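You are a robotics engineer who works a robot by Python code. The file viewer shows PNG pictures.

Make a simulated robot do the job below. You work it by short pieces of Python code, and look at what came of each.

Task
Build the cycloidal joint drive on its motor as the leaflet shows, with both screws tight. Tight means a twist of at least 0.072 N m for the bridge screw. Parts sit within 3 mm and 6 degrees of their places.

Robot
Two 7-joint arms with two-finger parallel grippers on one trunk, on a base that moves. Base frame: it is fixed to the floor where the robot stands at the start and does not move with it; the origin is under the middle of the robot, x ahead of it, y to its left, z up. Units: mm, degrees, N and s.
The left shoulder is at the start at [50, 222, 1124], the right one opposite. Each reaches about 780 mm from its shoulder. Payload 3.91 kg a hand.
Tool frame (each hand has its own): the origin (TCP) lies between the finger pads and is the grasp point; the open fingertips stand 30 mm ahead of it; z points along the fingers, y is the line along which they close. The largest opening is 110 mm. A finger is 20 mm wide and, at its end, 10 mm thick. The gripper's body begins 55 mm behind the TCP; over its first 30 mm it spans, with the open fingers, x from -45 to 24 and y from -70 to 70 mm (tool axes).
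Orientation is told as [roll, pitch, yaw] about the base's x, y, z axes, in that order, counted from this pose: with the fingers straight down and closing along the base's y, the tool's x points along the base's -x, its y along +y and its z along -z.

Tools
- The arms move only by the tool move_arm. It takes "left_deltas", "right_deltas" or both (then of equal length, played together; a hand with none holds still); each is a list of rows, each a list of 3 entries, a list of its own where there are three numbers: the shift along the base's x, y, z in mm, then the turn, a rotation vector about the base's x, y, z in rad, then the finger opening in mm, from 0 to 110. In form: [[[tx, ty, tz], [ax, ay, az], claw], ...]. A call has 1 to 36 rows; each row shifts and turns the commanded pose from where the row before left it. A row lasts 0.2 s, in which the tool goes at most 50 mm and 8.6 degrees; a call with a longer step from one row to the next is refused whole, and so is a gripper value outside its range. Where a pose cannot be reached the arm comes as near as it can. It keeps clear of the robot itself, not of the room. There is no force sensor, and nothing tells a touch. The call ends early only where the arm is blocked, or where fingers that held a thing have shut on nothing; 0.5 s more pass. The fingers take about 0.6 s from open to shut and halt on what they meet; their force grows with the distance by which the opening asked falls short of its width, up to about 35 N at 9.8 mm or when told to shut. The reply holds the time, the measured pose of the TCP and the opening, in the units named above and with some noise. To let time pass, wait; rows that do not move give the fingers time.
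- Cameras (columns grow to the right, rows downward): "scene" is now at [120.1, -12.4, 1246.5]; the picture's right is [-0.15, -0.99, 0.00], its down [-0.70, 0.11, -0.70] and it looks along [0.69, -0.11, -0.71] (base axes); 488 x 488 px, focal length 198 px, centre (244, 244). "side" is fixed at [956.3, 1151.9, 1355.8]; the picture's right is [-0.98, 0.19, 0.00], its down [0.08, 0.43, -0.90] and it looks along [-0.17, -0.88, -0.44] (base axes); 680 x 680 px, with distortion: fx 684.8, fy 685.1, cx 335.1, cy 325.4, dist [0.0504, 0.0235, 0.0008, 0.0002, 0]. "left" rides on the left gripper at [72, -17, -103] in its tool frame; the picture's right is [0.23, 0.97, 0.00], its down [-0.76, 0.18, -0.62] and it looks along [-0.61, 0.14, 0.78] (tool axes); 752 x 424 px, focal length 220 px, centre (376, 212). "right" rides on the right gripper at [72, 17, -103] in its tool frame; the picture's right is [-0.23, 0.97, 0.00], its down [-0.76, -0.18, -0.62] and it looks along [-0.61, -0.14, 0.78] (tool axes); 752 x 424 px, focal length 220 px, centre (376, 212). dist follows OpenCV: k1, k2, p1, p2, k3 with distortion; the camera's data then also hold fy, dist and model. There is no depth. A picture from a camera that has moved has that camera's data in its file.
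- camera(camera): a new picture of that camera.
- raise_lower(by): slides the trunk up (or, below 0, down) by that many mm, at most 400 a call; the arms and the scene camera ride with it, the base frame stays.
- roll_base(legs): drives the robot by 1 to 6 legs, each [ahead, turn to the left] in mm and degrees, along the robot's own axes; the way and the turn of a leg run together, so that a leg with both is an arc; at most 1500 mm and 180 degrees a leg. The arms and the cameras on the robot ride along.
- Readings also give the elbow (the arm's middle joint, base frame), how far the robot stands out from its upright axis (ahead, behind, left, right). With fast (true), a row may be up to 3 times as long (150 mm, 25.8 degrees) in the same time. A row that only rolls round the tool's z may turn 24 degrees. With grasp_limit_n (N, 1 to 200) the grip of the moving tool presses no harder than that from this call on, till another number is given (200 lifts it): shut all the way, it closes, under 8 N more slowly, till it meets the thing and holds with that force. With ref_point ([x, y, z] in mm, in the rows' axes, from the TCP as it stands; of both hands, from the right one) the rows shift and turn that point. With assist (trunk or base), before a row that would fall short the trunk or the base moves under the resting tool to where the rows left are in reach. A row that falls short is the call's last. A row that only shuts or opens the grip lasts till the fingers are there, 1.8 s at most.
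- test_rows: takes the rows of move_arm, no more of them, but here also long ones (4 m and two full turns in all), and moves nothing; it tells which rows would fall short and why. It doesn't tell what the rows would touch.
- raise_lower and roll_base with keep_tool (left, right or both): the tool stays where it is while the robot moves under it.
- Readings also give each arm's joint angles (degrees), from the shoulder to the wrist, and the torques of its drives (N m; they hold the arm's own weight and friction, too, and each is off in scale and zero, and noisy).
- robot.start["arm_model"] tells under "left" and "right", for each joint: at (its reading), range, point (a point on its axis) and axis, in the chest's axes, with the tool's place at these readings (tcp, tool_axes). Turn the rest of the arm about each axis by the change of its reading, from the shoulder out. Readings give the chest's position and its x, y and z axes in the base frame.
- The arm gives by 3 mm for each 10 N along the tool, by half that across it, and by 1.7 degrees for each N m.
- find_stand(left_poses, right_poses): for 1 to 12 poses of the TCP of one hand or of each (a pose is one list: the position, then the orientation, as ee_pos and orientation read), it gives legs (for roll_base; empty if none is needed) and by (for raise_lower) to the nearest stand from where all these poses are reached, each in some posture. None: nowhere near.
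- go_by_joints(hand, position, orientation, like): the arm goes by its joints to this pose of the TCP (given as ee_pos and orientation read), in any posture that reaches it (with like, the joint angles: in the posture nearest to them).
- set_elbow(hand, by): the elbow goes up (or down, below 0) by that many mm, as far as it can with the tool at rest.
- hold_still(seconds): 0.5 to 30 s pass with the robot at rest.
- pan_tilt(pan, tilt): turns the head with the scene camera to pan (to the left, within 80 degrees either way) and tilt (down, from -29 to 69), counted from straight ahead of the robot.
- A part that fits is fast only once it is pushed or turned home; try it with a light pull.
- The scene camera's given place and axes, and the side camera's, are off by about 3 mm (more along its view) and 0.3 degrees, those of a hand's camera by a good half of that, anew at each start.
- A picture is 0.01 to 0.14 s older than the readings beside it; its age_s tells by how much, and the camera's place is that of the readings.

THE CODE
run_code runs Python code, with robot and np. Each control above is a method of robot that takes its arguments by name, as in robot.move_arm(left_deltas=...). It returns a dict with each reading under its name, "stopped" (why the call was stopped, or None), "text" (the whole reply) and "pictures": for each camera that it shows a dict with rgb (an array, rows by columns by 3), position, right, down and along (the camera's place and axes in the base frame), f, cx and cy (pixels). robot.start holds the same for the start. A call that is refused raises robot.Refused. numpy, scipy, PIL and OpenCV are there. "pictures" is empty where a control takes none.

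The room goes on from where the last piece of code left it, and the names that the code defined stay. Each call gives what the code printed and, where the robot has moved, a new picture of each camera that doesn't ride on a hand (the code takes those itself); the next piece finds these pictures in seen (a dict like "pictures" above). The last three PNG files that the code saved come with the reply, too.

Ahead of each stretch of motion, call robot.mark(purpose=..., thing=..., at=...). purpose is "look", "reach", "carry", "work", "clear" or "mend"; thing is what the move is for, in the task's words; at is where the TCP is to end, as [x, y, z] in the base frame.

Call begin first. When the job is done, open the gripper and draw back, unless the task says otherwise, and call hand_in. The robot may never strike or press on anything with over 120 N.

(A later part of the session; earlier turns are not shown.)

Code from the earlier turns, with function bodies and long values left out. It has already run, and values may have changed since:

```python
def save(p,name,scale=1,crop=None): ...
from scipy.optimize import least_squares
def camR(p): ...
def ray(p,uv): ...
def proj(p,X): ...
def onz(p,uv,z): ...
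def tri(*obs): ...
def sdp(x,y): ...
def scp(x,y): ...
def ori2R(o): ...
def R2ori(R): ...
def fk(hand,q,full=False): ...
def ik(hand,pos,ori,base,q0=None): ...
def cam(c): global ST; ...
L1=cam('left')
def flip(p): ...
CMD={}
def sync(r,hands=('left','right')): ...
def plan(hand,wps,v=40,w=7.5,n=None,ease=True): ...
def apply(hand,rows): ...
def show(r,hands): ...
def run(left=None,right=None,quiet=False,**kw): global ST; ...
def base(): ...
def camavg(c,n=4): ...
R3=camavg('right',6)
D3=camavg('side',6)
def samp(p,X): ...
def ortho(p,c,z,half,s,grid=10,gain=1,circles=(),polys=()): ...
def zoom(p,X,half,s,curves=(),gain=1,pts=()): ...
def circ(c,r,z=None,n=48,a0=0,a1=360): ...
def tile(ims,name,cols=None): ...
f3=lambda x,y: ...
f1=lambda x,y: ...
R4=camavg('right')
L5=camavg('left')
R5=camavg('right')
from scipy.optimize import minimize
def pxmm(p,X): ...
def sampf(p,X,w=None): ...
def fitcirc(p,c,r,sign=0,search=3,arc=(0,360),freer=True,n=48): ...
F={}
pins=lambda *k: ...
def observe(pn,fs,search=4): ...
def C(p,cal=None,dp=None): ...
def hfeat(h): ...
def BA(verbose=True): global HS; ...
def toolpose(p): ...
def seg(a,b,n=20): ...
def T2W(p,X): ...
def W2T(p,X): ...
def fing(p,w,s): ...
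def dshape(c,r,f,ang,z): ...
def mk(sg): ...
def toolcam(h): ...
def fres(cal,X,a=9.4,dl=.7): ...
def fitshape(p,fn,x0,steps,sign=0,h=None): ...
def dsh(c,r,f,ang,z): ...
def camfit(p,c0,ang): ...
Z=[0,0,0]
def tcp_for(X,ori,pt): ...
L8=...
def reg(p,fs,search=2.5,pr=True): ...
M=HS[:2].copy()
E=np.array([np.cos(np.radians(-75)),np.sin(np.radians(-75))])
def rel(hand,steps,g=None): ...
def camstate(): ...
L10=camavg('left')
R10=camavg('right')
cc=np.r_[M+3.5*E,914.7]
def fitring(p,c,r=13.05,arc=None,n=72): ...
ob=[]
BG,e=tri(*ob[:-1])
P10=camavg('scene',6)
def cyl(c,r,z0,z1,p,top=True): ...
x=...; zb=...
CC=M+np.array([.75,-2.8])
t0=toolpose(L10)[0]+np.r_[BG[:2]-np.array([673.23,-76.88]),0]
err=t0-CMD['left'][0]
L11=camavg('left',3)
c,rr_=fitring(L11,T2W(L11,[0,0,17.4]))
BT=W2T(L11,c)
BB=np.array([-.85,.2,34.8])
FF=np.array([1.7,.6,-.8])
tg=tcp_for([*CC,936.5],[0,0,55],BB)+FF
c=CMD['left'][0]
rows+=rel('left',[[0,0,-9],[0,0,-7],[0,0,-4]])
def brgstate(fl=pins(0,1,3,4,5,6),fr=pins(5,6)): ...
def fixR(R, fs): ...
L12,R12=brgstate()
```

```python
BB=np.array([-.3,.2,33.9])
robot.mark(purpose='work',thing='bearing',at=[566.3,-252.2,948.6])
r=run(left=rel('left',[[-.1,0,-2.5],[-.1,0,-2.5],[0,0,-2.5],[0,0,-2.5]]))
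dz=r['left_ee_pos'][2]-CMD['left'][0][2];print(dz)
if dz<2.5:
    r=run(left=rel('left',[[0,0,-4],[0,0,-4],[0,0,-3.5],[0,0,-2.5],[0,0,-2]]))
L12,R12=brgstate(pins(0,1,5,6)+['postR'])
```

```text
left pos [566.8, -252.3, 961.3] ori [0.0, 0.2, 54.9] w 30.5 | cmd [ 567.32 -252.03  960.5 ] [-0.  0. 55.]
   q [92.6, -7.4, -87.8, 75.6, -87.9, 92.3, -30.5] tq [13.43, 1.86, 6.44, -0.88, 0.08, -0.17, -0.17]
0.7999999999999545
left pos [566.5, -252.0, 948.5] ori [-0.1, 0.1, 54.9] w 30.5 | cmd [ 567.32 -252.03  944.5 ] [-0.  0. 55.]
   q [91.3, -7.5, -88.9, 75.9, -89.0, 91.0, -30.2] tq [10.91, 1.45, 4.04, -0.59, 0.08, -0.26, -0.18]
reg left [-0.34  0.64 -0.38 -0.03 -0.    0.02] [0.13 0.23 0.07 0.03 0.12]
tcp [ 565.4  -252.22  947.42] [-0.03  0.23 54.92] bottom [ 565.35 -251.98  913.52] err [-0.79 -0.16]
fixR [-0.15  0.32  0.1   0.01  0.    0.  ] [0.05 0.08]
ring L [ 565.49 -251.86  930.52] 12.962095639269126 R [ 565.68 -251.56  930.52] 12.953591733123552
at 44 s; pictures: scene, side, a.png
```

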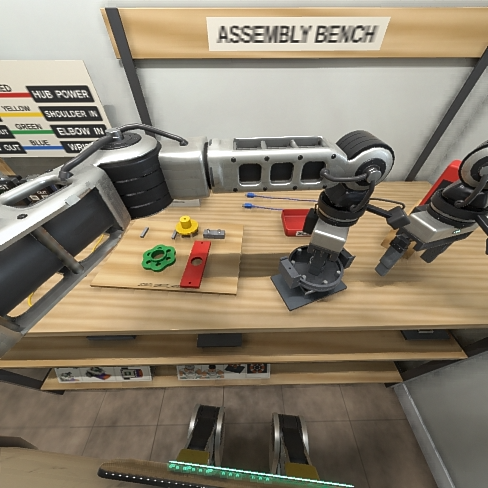

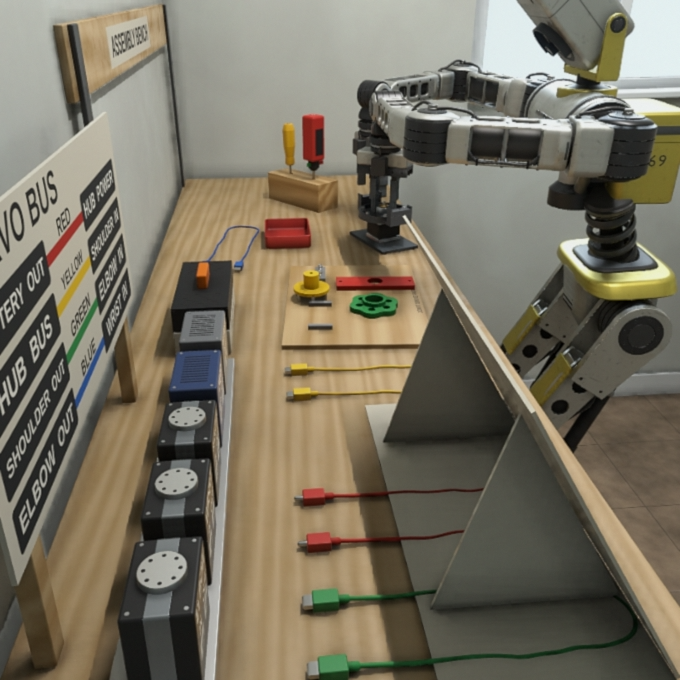

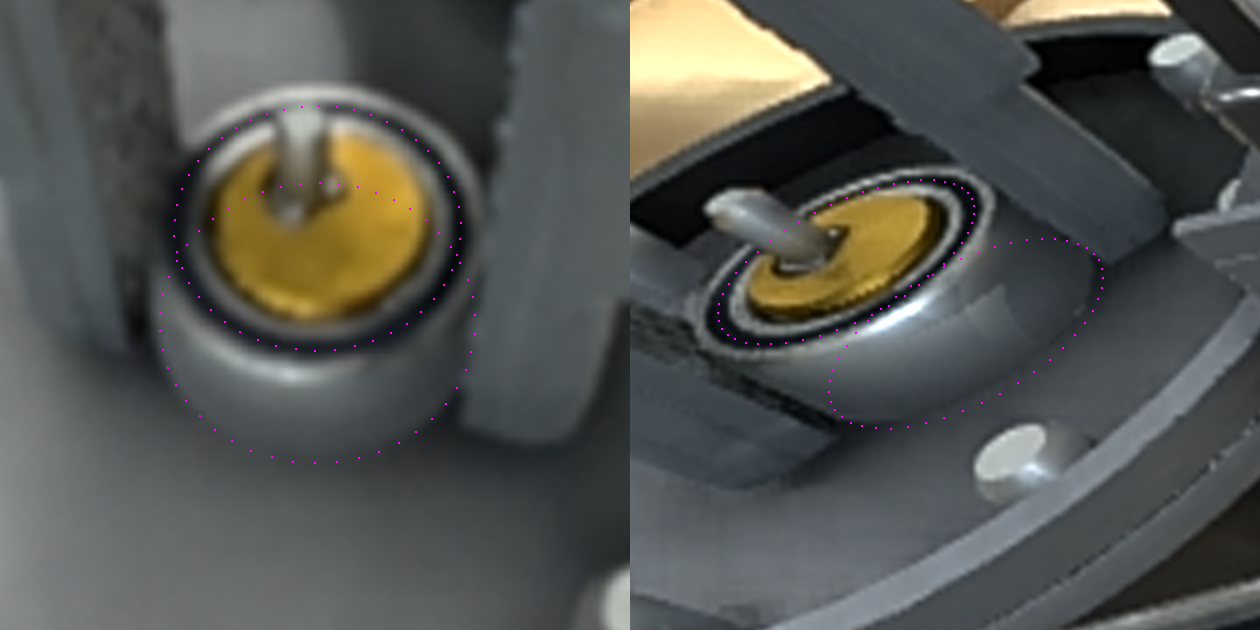

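```python
ims=[]
for q_ in (R10,R12,L12):
    c,rr_,_=fitcirc(q_,[*CC,931.4],9.2,0,1);print(c[:2]-M,rr_)
    ims.append(ortho(q_,CC,931.7,14,18,5,polys=[dshape(M,3.8,2.8,-75,0)],circles=[(*(M+3*E),8.8)]))
tile(ims,'a.png')
def cyc(c,ang,z,R_=46,rp=4.5,e=3,n=120):
    # valley at angle ang
    t=np.linspace(0,2*np.pi,n,endpoint=False);w=R_*np.exp(1j*t)-e*np.exp(7j*t);d=R_*np.exp(1j*t)-7*e*np.exp(7j*t);d/=abs(d)
    w=(w-rp*d)*np.exp(1j*np.radians(ang));d=d*np.exp(1j*np.radians(ang))
    return np.c_[c[0]+w.real,c[1]+w.imag,np.full(n,z)],np.c_[d.real,d.imag,0*t]
ob={k:[] for k in range(6)}
for q_ in (L5,L1,R3,L8):
    for k in range(6):
        a=np.radians(7+60*k);c,rr_,s=fitcirc(q_,[676.9+27.2*np.cos(a),105.7+27.2*np.sin(a),867.7],6.2,0,1.2);ob[k].append((q_,c,rr_))
for k in ob: print(k,[(np.round(c[:2]-[676.86,105.71],1).tolist(),round(r_,1)) for _,c,r_ in ob[k]])
Hc=np.array([ob[k][0][1][:2] for k in range(6)]);w=(Hc-Hc.mean(0))@[1,1j];print(Hc.mean(0),abs(w),np.degrees(np.angle(w))%60)
ang=np.mean(np.degrees(np.angle(w))%60)
tile([ortho(L5,[677,105.7],867.7,50,7,polys=[cyc(Hc.mean(0),ang+30,0)[0]],circles=[(*h_,6.2) for h_ in Hc]),ortho(L8,[677,105.7],867.7,50,7,polys=[cyc(Hc.mean(0),ang+30,0)[0]],circles=[(*h_,6.2) for h_ in Hc])],'b.png')
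```

```text
[ 0.41 -3.07] 9.64538852512285
[ 1.41 -1.42] 9.286188395911642
[ 0.01 -2.9 ] 9.52801095820727
0 [([26.2, 3.6], np.float64(6.4)), ([27.3, 3.8], np.float64(5.7)), ([26.8, 3.0], np.float64(6.0)), ([26.9, 3.5], np.float64(5.6))]
1 [([10.1, 24.8], np.float64(6.3)), ([10.0, 24.3], np.float64(6.3)), ([11.5, 27.0], np.float64(4.7)), ([12.3, 22.5], np.float64(4.7))]
2 [([-16.6, 21.7], np.float64(6.3)), ([-16.6, 21.6], np.float64(5.9)), ([-16.9, 21.7], np.float64(5.7)), ([-18.2, 21.4], np.float64(4.7))]
3 [([-26.9, -3.3], np.float64(6.3)), ([-26.7, -3.3], np.float64(6.3)), ([-26.8, -3.5], np.float64(6.2)), ([-27.1, -3.5], np.float64(5.5))]
4 [([-10.6, -25.0], np.float64(6.1)), ([-10.5, -24.7], np.float64(6.3)), ([-10.4, -25.0], np.float64(6.1)), ([-10.4, -25.1], np.float64(5.7))]
5 [([16.3, -21.4], np.float64(6.2)), ([16.1, -21.2], np.float64(6.3)), ([16.5, -21.8], np.float64(6.1)), ([16.4, -21.3], np.float64(5.9))]
[676.6  105.76] [26.73 26.83 27.1  26.9  27.12 27.07] [7.54 7.33 7.02 7.23 7.55 7.61]
at 44 s; pictures: a.png, b.png
```

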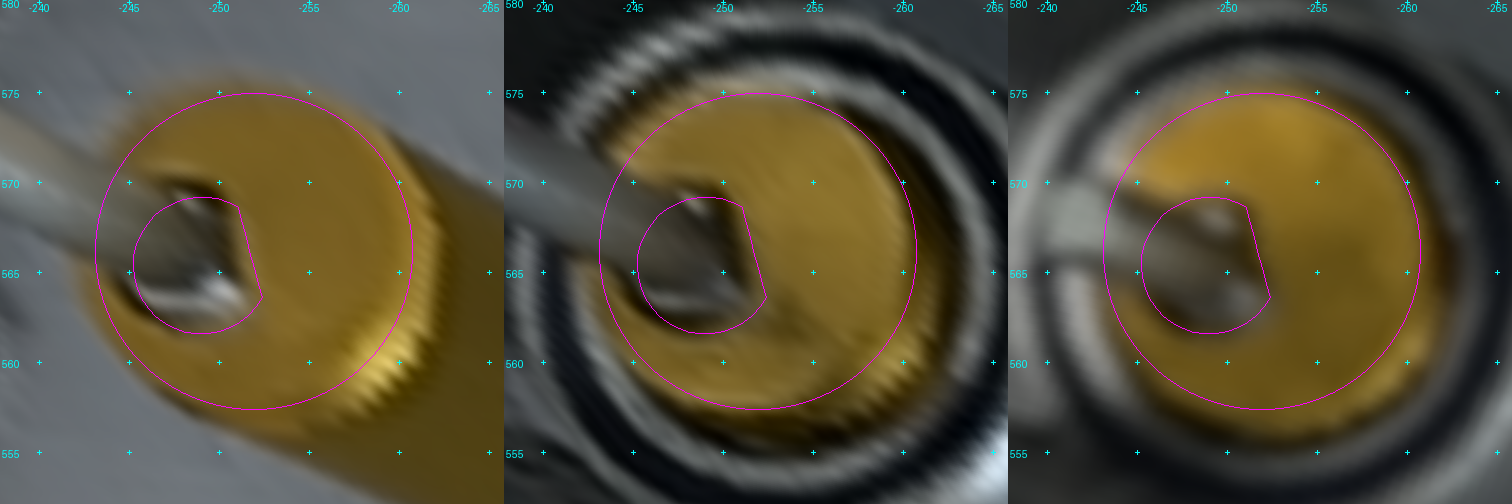

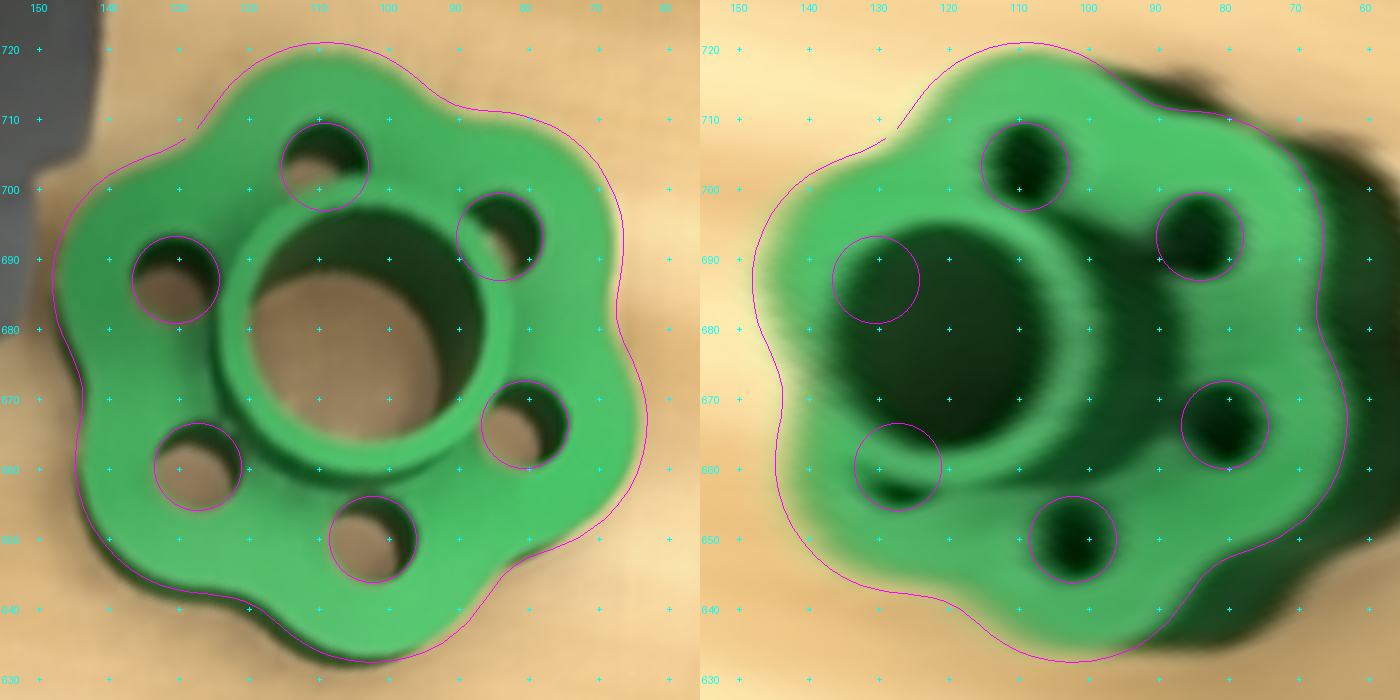

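```python
robot.mark(purpose='clear',thing='bearing',at=[566,-252,990])
r=run(left=rel('left',[[.2,0,2]])+[[Z,Z,42]],quiet=True)
robot.mark(purpose='reach',thing='cycloidal disc',at=[676.7,105.7,918])
c=CMD['left'][0];DC=np.array([676.7,105.75])
rows=plan('left',[(c+[0,0,45],[0,0,54],44),([615,-110,1000],[0,0,44],58),(np.r_[DC,935]+FF,[0,0,30],58)],v=38)+rel('left',[[0,0,-11],[0,0,-6]],58)
r=run(left=rows)
L13=camavg('left');R13=camavg('right');fixR(R13,pins(1,2,5,6))
print('bearing',fitring(R13,[*CC,930.7])[0][:2]-M)
def discfit(p,c,ang,z,ks=range(6)):
    def fn(x):
        P_=[];N_=[]
        for k in ks:
            a=np.radians(x[2]+60*k);h_=np.r_[x[:2]+26.95*np.array([np.cos(a),np.sin(a)]),x[3]];q=circ(h_,6.25,n=24);P_.append(q);N_.append((q-h_)/6.25)
        h_=np.r_[x[:2],x[3]+8];q=circ(h_,16,n=72);P_.append(q);N_.append((q-h_)/16)
        return np.vstack(P_),np.vstack(N_)
    x,s=fitshape(p,fn,[*c[:2],ang,z],[1,1,1,1],h=1.5);x,s=fitshape(p,fn,x,[.3,.3,.3,.5]);return x,fn(x)[0]
x,cv=discfit(L13,DC,7.4,867.7);print(x,'tool',W2T(L13,x[[0,1,3]]))
x2,s=fitshape(L13,lambda k:cyc(x[:2],k[0],x[3],46,k[1],k[2]),[x[2]+30,5.5,3],[1,.3,.3]);print(x2)
tile([zoom(L13,x[[0,1,3]],75,6,[cv,cyc(x[:2],x2[0],x[3],46,x2[1],x2[2])[0],circ(x,20,x[3]+8)])],'a.png');save(flip(L13),'b.png',2)
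```

```text
left pos [677.2, 105.8, 916.8] ori [-0.1, 0.2, 30.0] w 58.7 | cmd [678.4  106.35 917.2 ] [-0.  0. 30.]
   q [84.5, 56.4, -86.5, 105.9, -93.0, 89.6, -89.2] tq [11.92, 1.63, 6.47, -0.45, 0.12, -0.17, -0.16]
fixR [-0.02  0.09 -0.13 -0.    0.   -0.  ] [0.07 0.07 0.07 0.1 ]
bearing [ 0.13 -2.91]
[675.39 105.74   7.45 867.56] tool [ 0.18 -0.3  49.3 ]
[37.35  5.55  2.9 ]
at 48 s; pictures: scene, side, a.png, b.png
```

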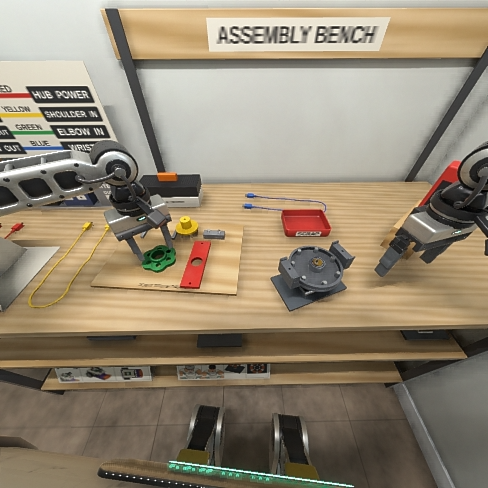

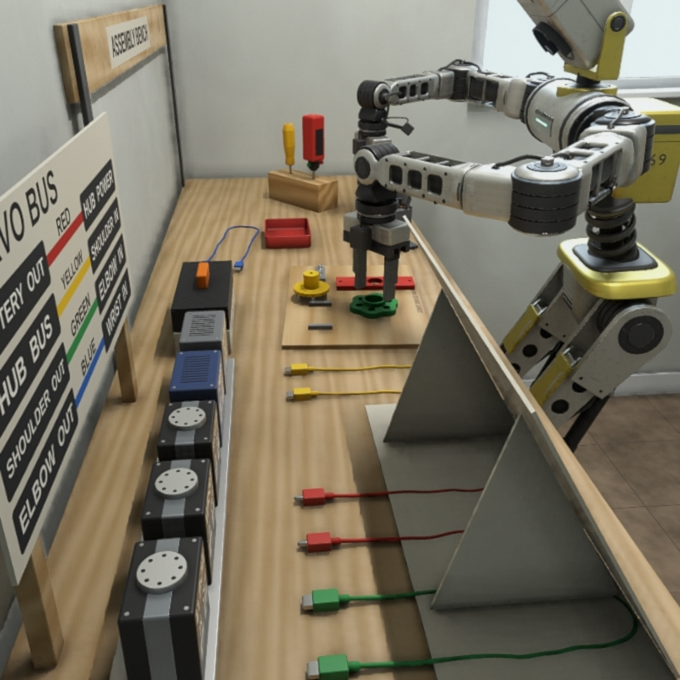

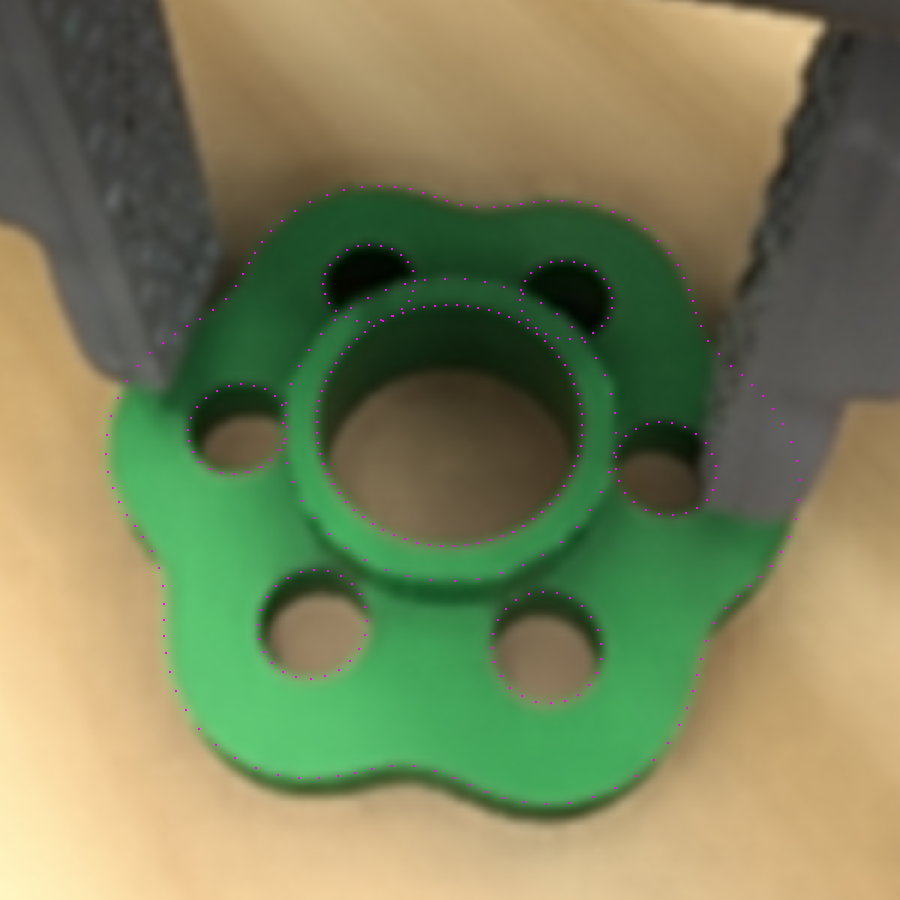

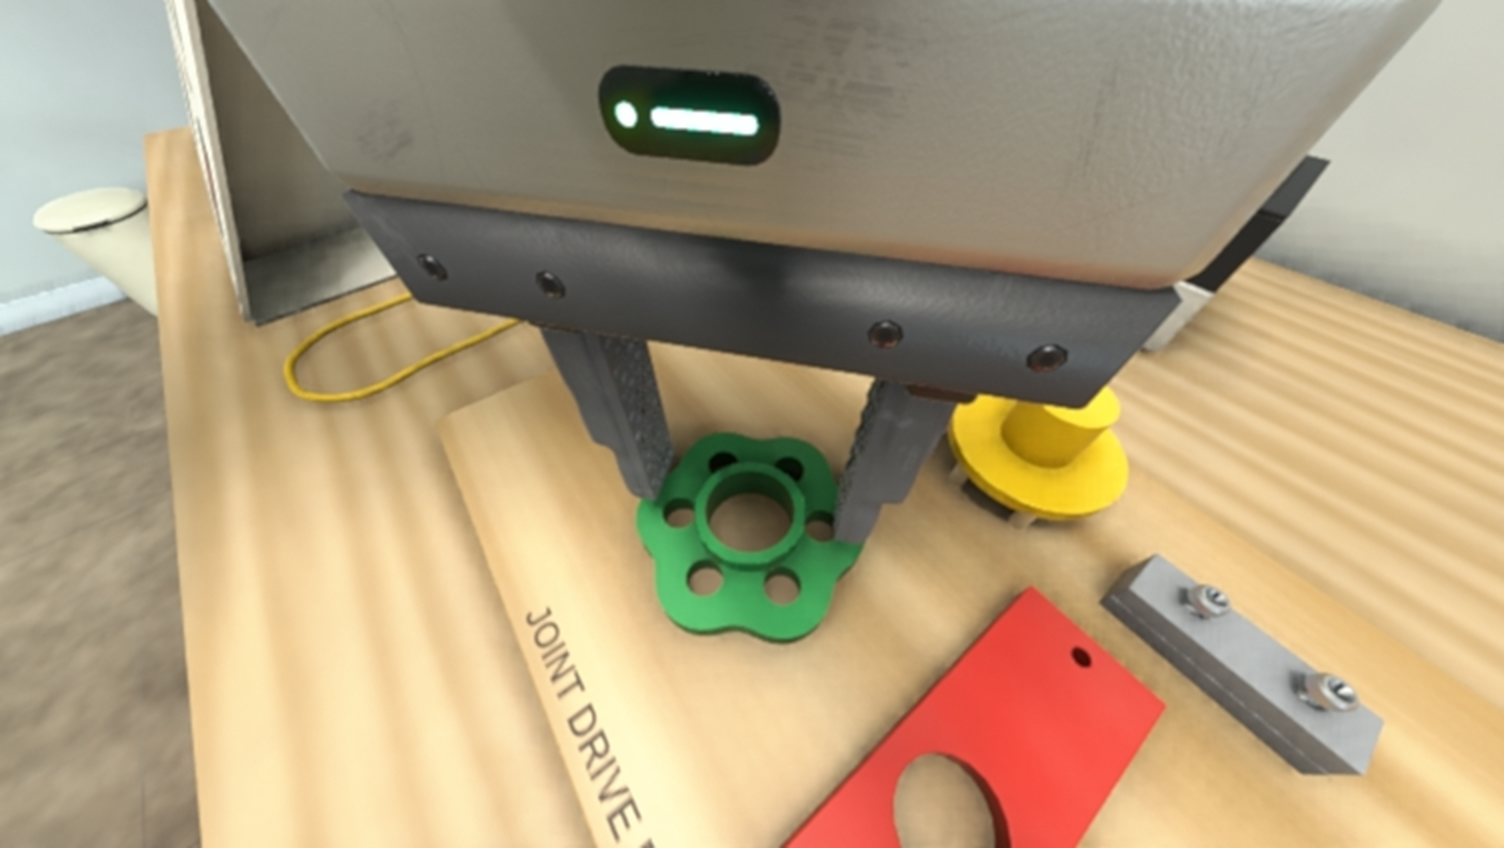

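```python
robot.mark(purpose='reach',thing='cycloidal disc',at=[676.7,105.7,898.5])
r=run(left=rel('left',[[0,0,-7],[0,-.1,-7],[0,-.1,-4.4]],54)+[[Z,Z,54],[Z,Z,0]])
L14=camavg('left')
x,cv=discfit(L14,T2W(L14,[0,0,31]),7.4,T2W(L14,[0,0,31])[2],[3,4]);DT=W2T(L14,x[[0,1,3]]);DA=x[2]-R2ori(toolpose(L14)[1])[2];print(x,'tool',DT,DA)
tile([zoom(L14,x[[0,1,3]],75,6,[cv,cyc(x[:2],x[2]+30,x[3],46,5.55,2.95)[0],circ(x,20,x[3]+8)])],'a.png')
```

```text
left pos [678.2, 106.6, 898.7] ori [0.0, 0.1, 30.0] w 39.5 | cmd [678.4  106.15 898.8 ] [-0.  0. 30.]
   q [82.5, 56.2, -87.4, 105.4, -94.8, 87.5, -89.4] tq [11.85, 2.24, 6.43, -0.32, 0.16, -0.15, -0.18]
[676.03 104.87   7.36 868.38] tool [ 1.21  0.02 30.71] -22.611344638218327
at 50 s; pictures: scene, side, a.png
```

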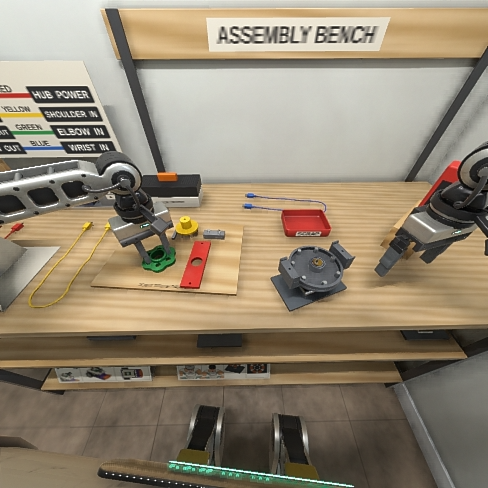

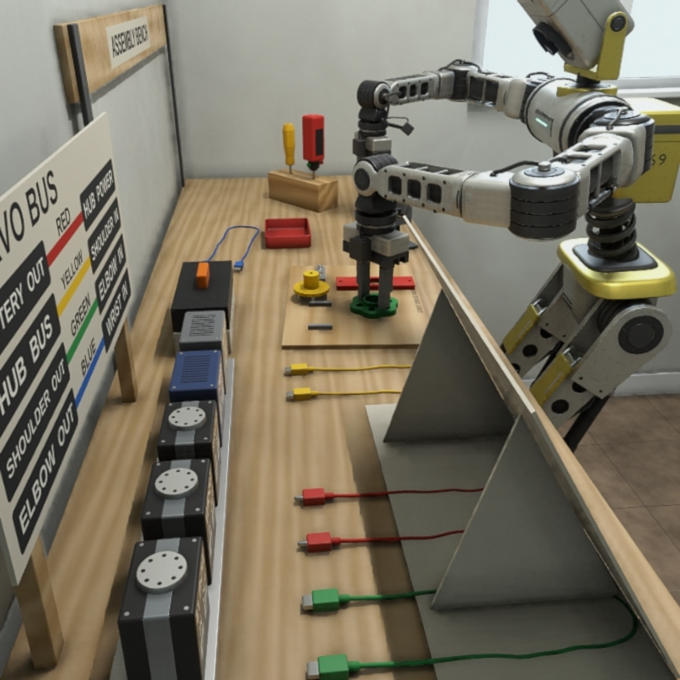

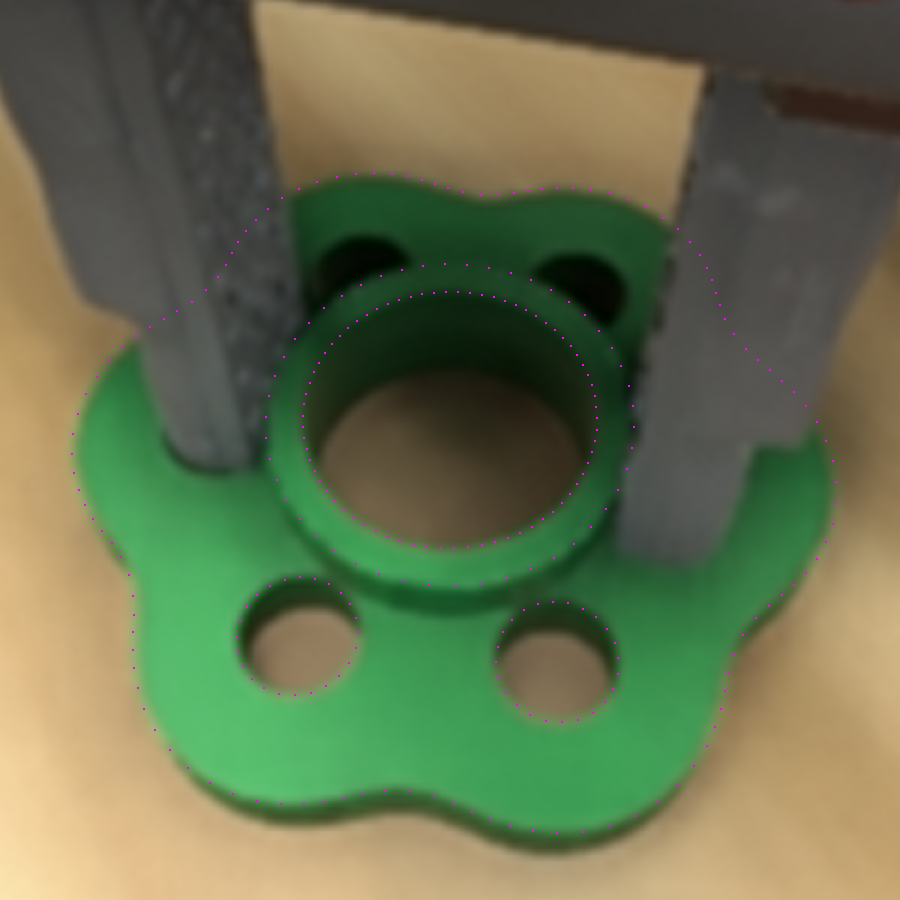

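```python
DT=np.array([1.05,0.05,31.0]);DB=DT+[0,0,10];BC=M+np.array([.25,-2.9])
FF=np.array([1.3,.3,-.3])
tg=tcp_for([*BC,935],[0,0,-22.3],DB)+FF
c=CMD['left'][0]
robot.mark(purpose='carry',thing='cycloidal disc',at=tg.tolist())
rows=plan('left',[(c+[-2,-5,45],[0,0,28],None),([615,-110,1008],[0,0,0],None),(tg+[0,0,24],[0,0,-22.3],None)],v=38)
rows+=rel('left',[[0,0,-10],[0,0,-9],[0,0,-5]])
r=run(left=rows)
L15=camavg('left');R15=camavg('right')
save(flip(L15),'a.png',4,(230,160,530,400));save(flip(R15),'b.png',5,(0,120,240,330))
```

```text
left pos [567.4, -252.5, 976.4] ori [-0.1, 0.3, -22.3] w 39.5 | cmd [ 567.9  -252.06  975.7 ] [ -0.    0.  -22.3]
   q [93.1, -7.6, -85.6, 75.2, -87.9, 94.5, -107.8] tq [13.26, 1.06, 6.33, -1.21, 0.1, -0.18, -0.26]
at 53 s; pictures: scene, side, a.png, b.png
```

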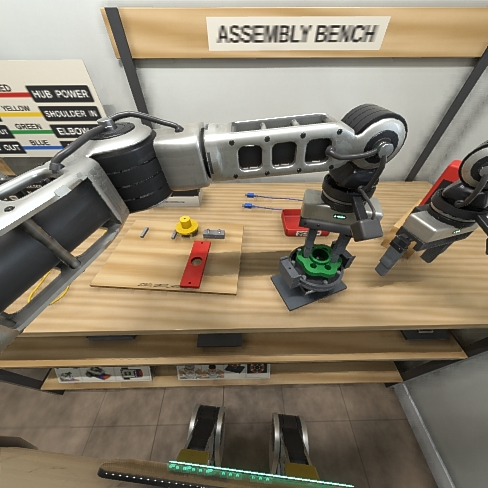

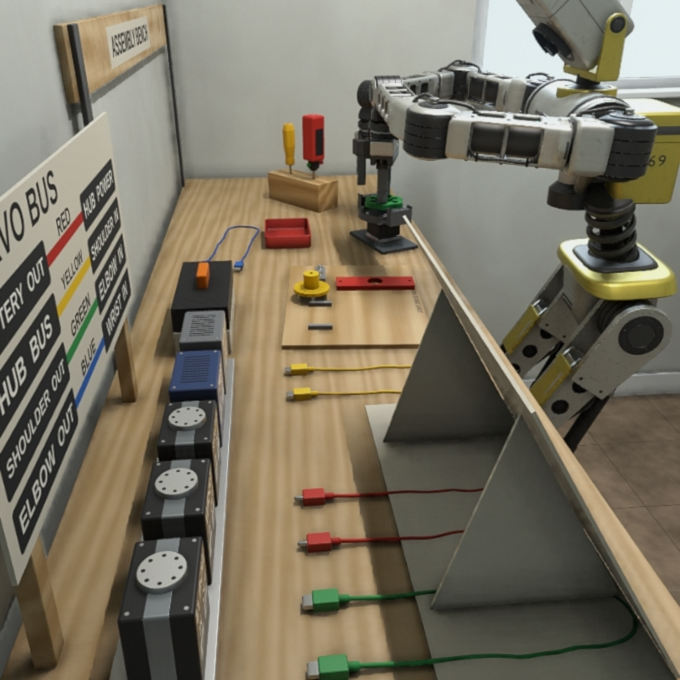

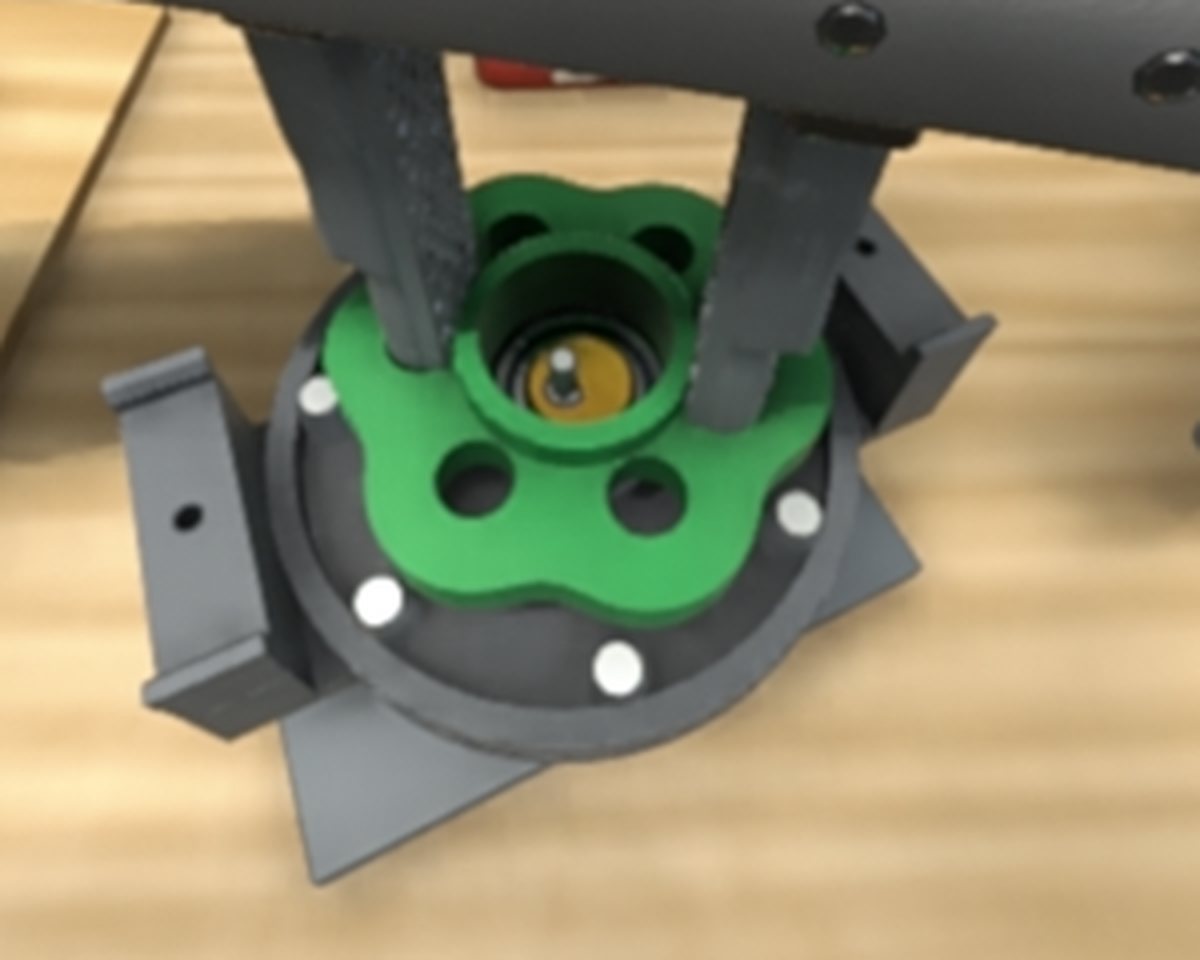

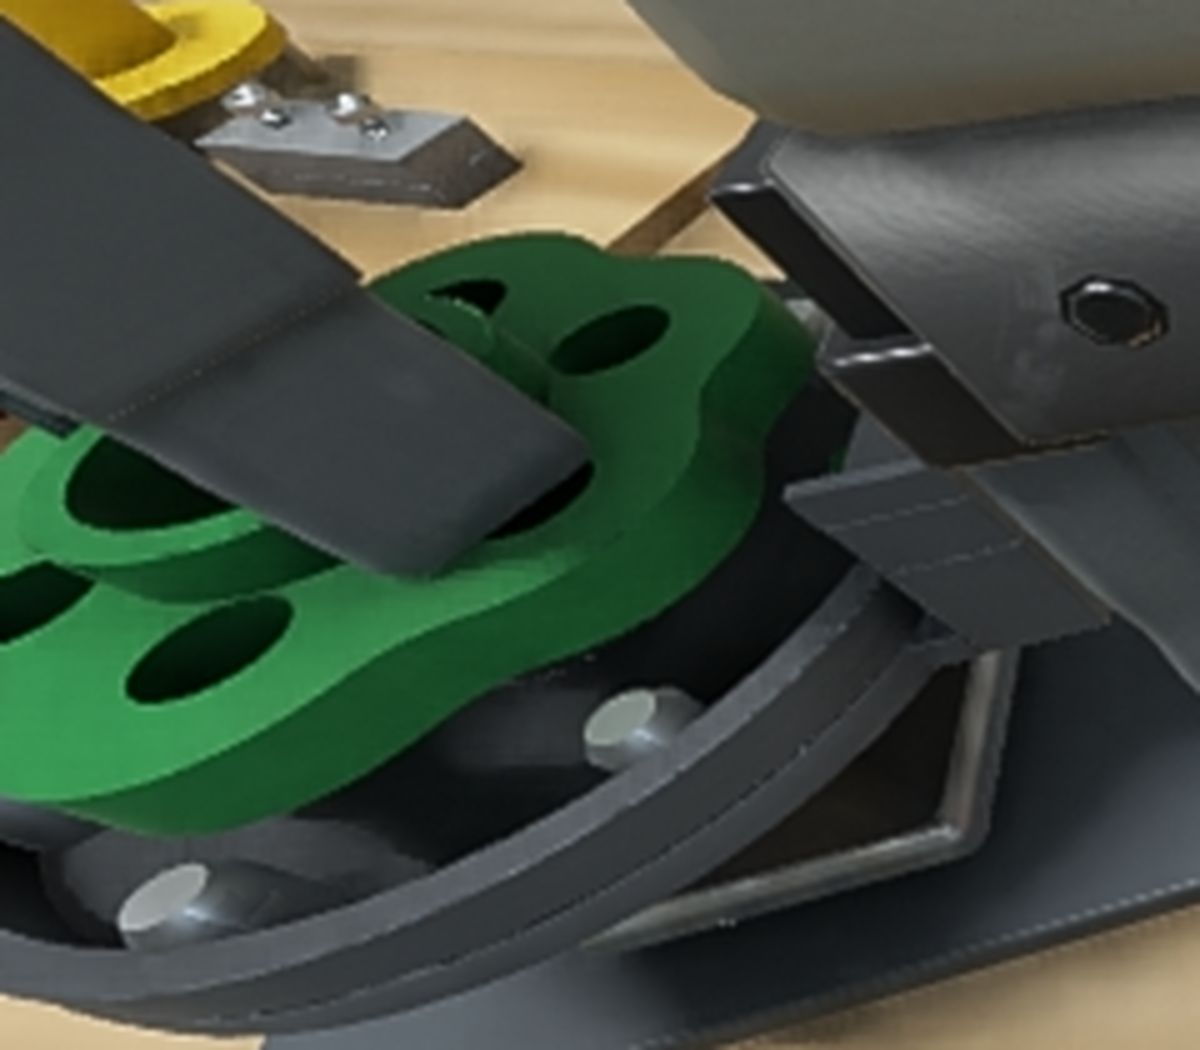

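```python
def discstate(L,R,fl=pins(4,5,6)+['postL','postR','tip']):
    reg(L,fl);fixR(R,pins(5,6))
    t=T2W(L,DT);x,cv=discfit(L,t,-45,t[2],[3,4]);print('L',x,'off',x[:2]-M,'| by hand',t,t[:2]-M,R2ori(toolpose(L)[1]))
    def fn(k):
        P_,N_=cyc(k[:2],k[2]+30,t[2],46,5.55,2.95);a=np.degrees(np.arctan2(P_[:,1]-k[1],P_[:,0]-k[0]));i=np.r_[0:14,70:120]
        return P_[i],N_[i]
    x2,s=fitshape(R,fn,x[:3],[.4,.4,.5]);print('R',x2,'off',x2[:2]-M)
    print('tri',tri((C(L),proj(C(L),x[[0,1,3]])),(C(R),proj(C(R),[*x2[:2],t[2]]))))
    tile([zoom(L,t,75,4,[cv]),zoom(R,t+[0,-10,-3],100,3,[fn(x2)[0]])],'a.png')
discstate(L15,R15)
```

```text
reg left [-1.76  0.67 -1.01  0.02  0.05 -0.01] [0.01 0.02 0.18 0.08 0.16 0.03]
fixR [ 0.03  0.1  -0.11 -0.   -0.   -0.  ] [0.08 0.11]
L [ 565.22 -251.37  -44.86  944.31] off [-0.17 -2.35] | by hand [ 565.13 -251.4   944.53] [-0.26 -2.38] [ -0.21   0.24 -22.32]
R [ 564.76 -252.08  -44.8 ] off [-0.64 -3.06]
tri (array([ 565.2 , -251.36,  944.16]), [[0.0, -0.1], [-0.0, 0.1]])
at 53 s; pictures: a.png
```

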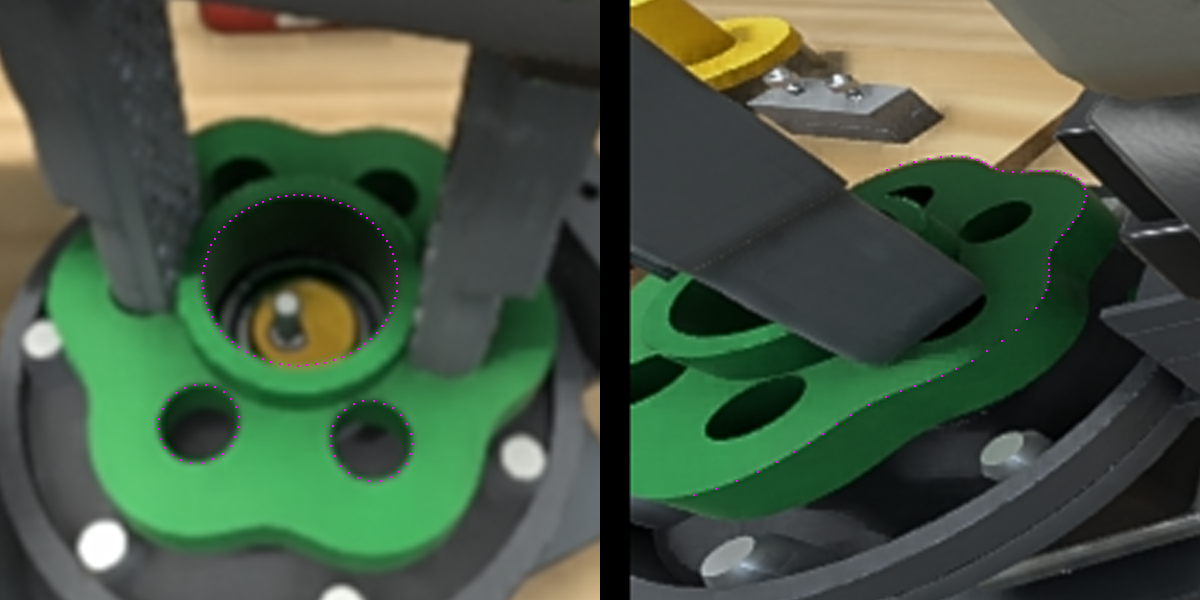

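```python
robot.mark(purpose='work',thing='cycloidal disc',at=[567.2,-252.2,955.8])
r=run(left=rel('left',[[.55,-.5,-1.5],[0,0,-2],[0,0,-2],[.35,0,-1.5],[0,0,-2],[0,0,-2.5]]))
dz=r['left_ee_pos'][2]-CMD['left'][0][2];print(dz)
if dz<2.5 and r['left_joint torques'][0]>12.3:
    r=run(left=rel('left',[[0,0,-3],[0,0,-3],[0,0,-2.5],[0,0,-2.5]]))
L16=camavg('left',3);R16=camavg('right',3);discstate(L16,R16)
```

```text
left pos [568.5, -252.3, 965.6] ori [-0.1, 0.2, -22.3] w 39.5 | cmd [ 568.8  -252.56  964.2 ] [ -0.    0.  -22.3]
   q [92.2, -7.7, -86.4, 75.0, -88.6, 93.6, -108.0] tq [12.5, 1.57, 5.8, -1.01, 0.08, -0.38, -0.18]
1.3999999999999773
left pos [568.2, -253.2, 956.1] ori [0.0, 0.3, -22.3] w 39.5 | cmd [ 568.8  -252.56  953.2 ] [ -0.    0.  -22.3]
   q [91.2, -7.7, -87.2, 75.1, -89.3, 92.8, -108.0] tq [12.19, 0.83, 5.33, -1.23, 0.19, -0.14, -0.23]
reg left [-0.26 -0.06 -0.68  0.01  0.01 -0.04] [0.05 0.05 0.12 0.14 0.29 0.18]
fixR [-0.03  0.16  0.02  0.   -0.    0.  ] [0.04 0.07]
L [ 567.86 -252.5   -45.09  920.24] off [ 2.47 -3.48] | by hand [ 566.09 -252.26  925.06] [ 0.7  -3.24] [ -0.08   0.27 -22.28]
R [ 566.05 -252.89  -45.15] off [ 0.66 -3.87]
tri (array([ 566.03, -252.23,  924.46]), [[0.0, 0.6], [0.2, -0.6]])
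at 56 s; pictures: scene, side, a.png
```

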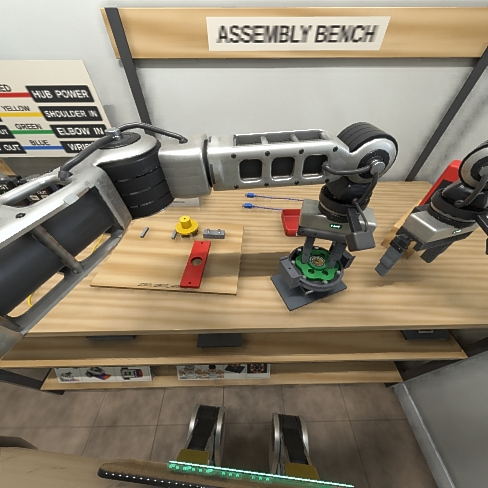

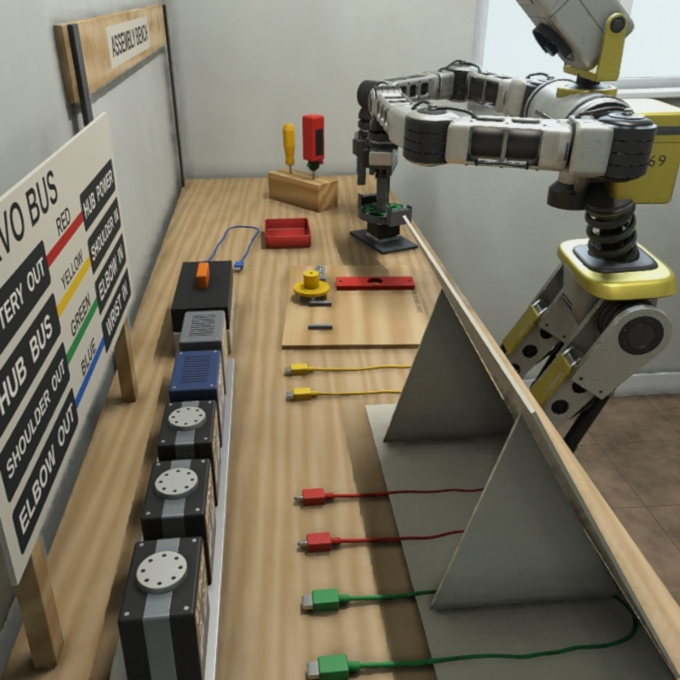

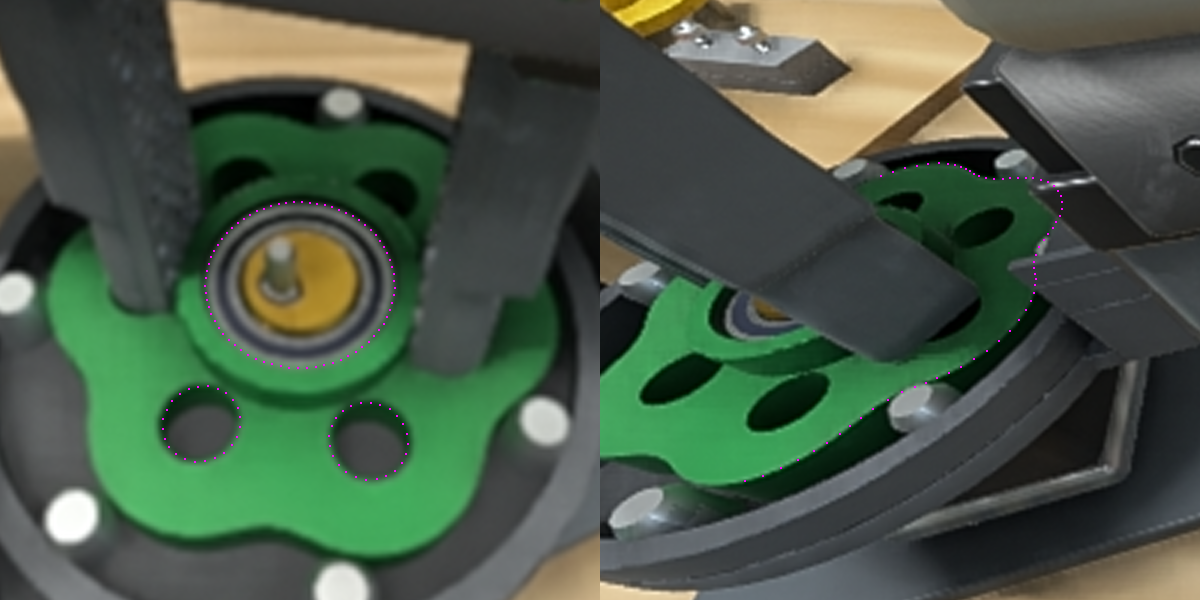

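```python
OC=F['outH'][0].copy()
L13['dp']=np.zeros(6);reg(L13,['hub','brF'])
ims=[ortho(q_,OC,857.7,45,5.5,circles=[(*OC[:2],27)],gain=1.3) for q_ in (L13,L5,L8,R4,L10,R3)]
tile(ims,'a.png',3)
cv=[circ(OC,14,905.6),circ(OC,32,880.6),circ(OC,32,875.6),circ(OC,27,857.7)]
tile([zoom(q_,OC-[0,0,27],h_,s_,cv,1.2) for q_,h_,s_ in ((L13,60,6),(R4,60,6),(D3,30,12),(L5,60,6))],'b.png',2)
```

```text
reg left [ 1.17 -0.18  0.41  0.01 -0.02 -0.03] [0.03 0.01]
at 56 s; pictures: a.png, b.png
```

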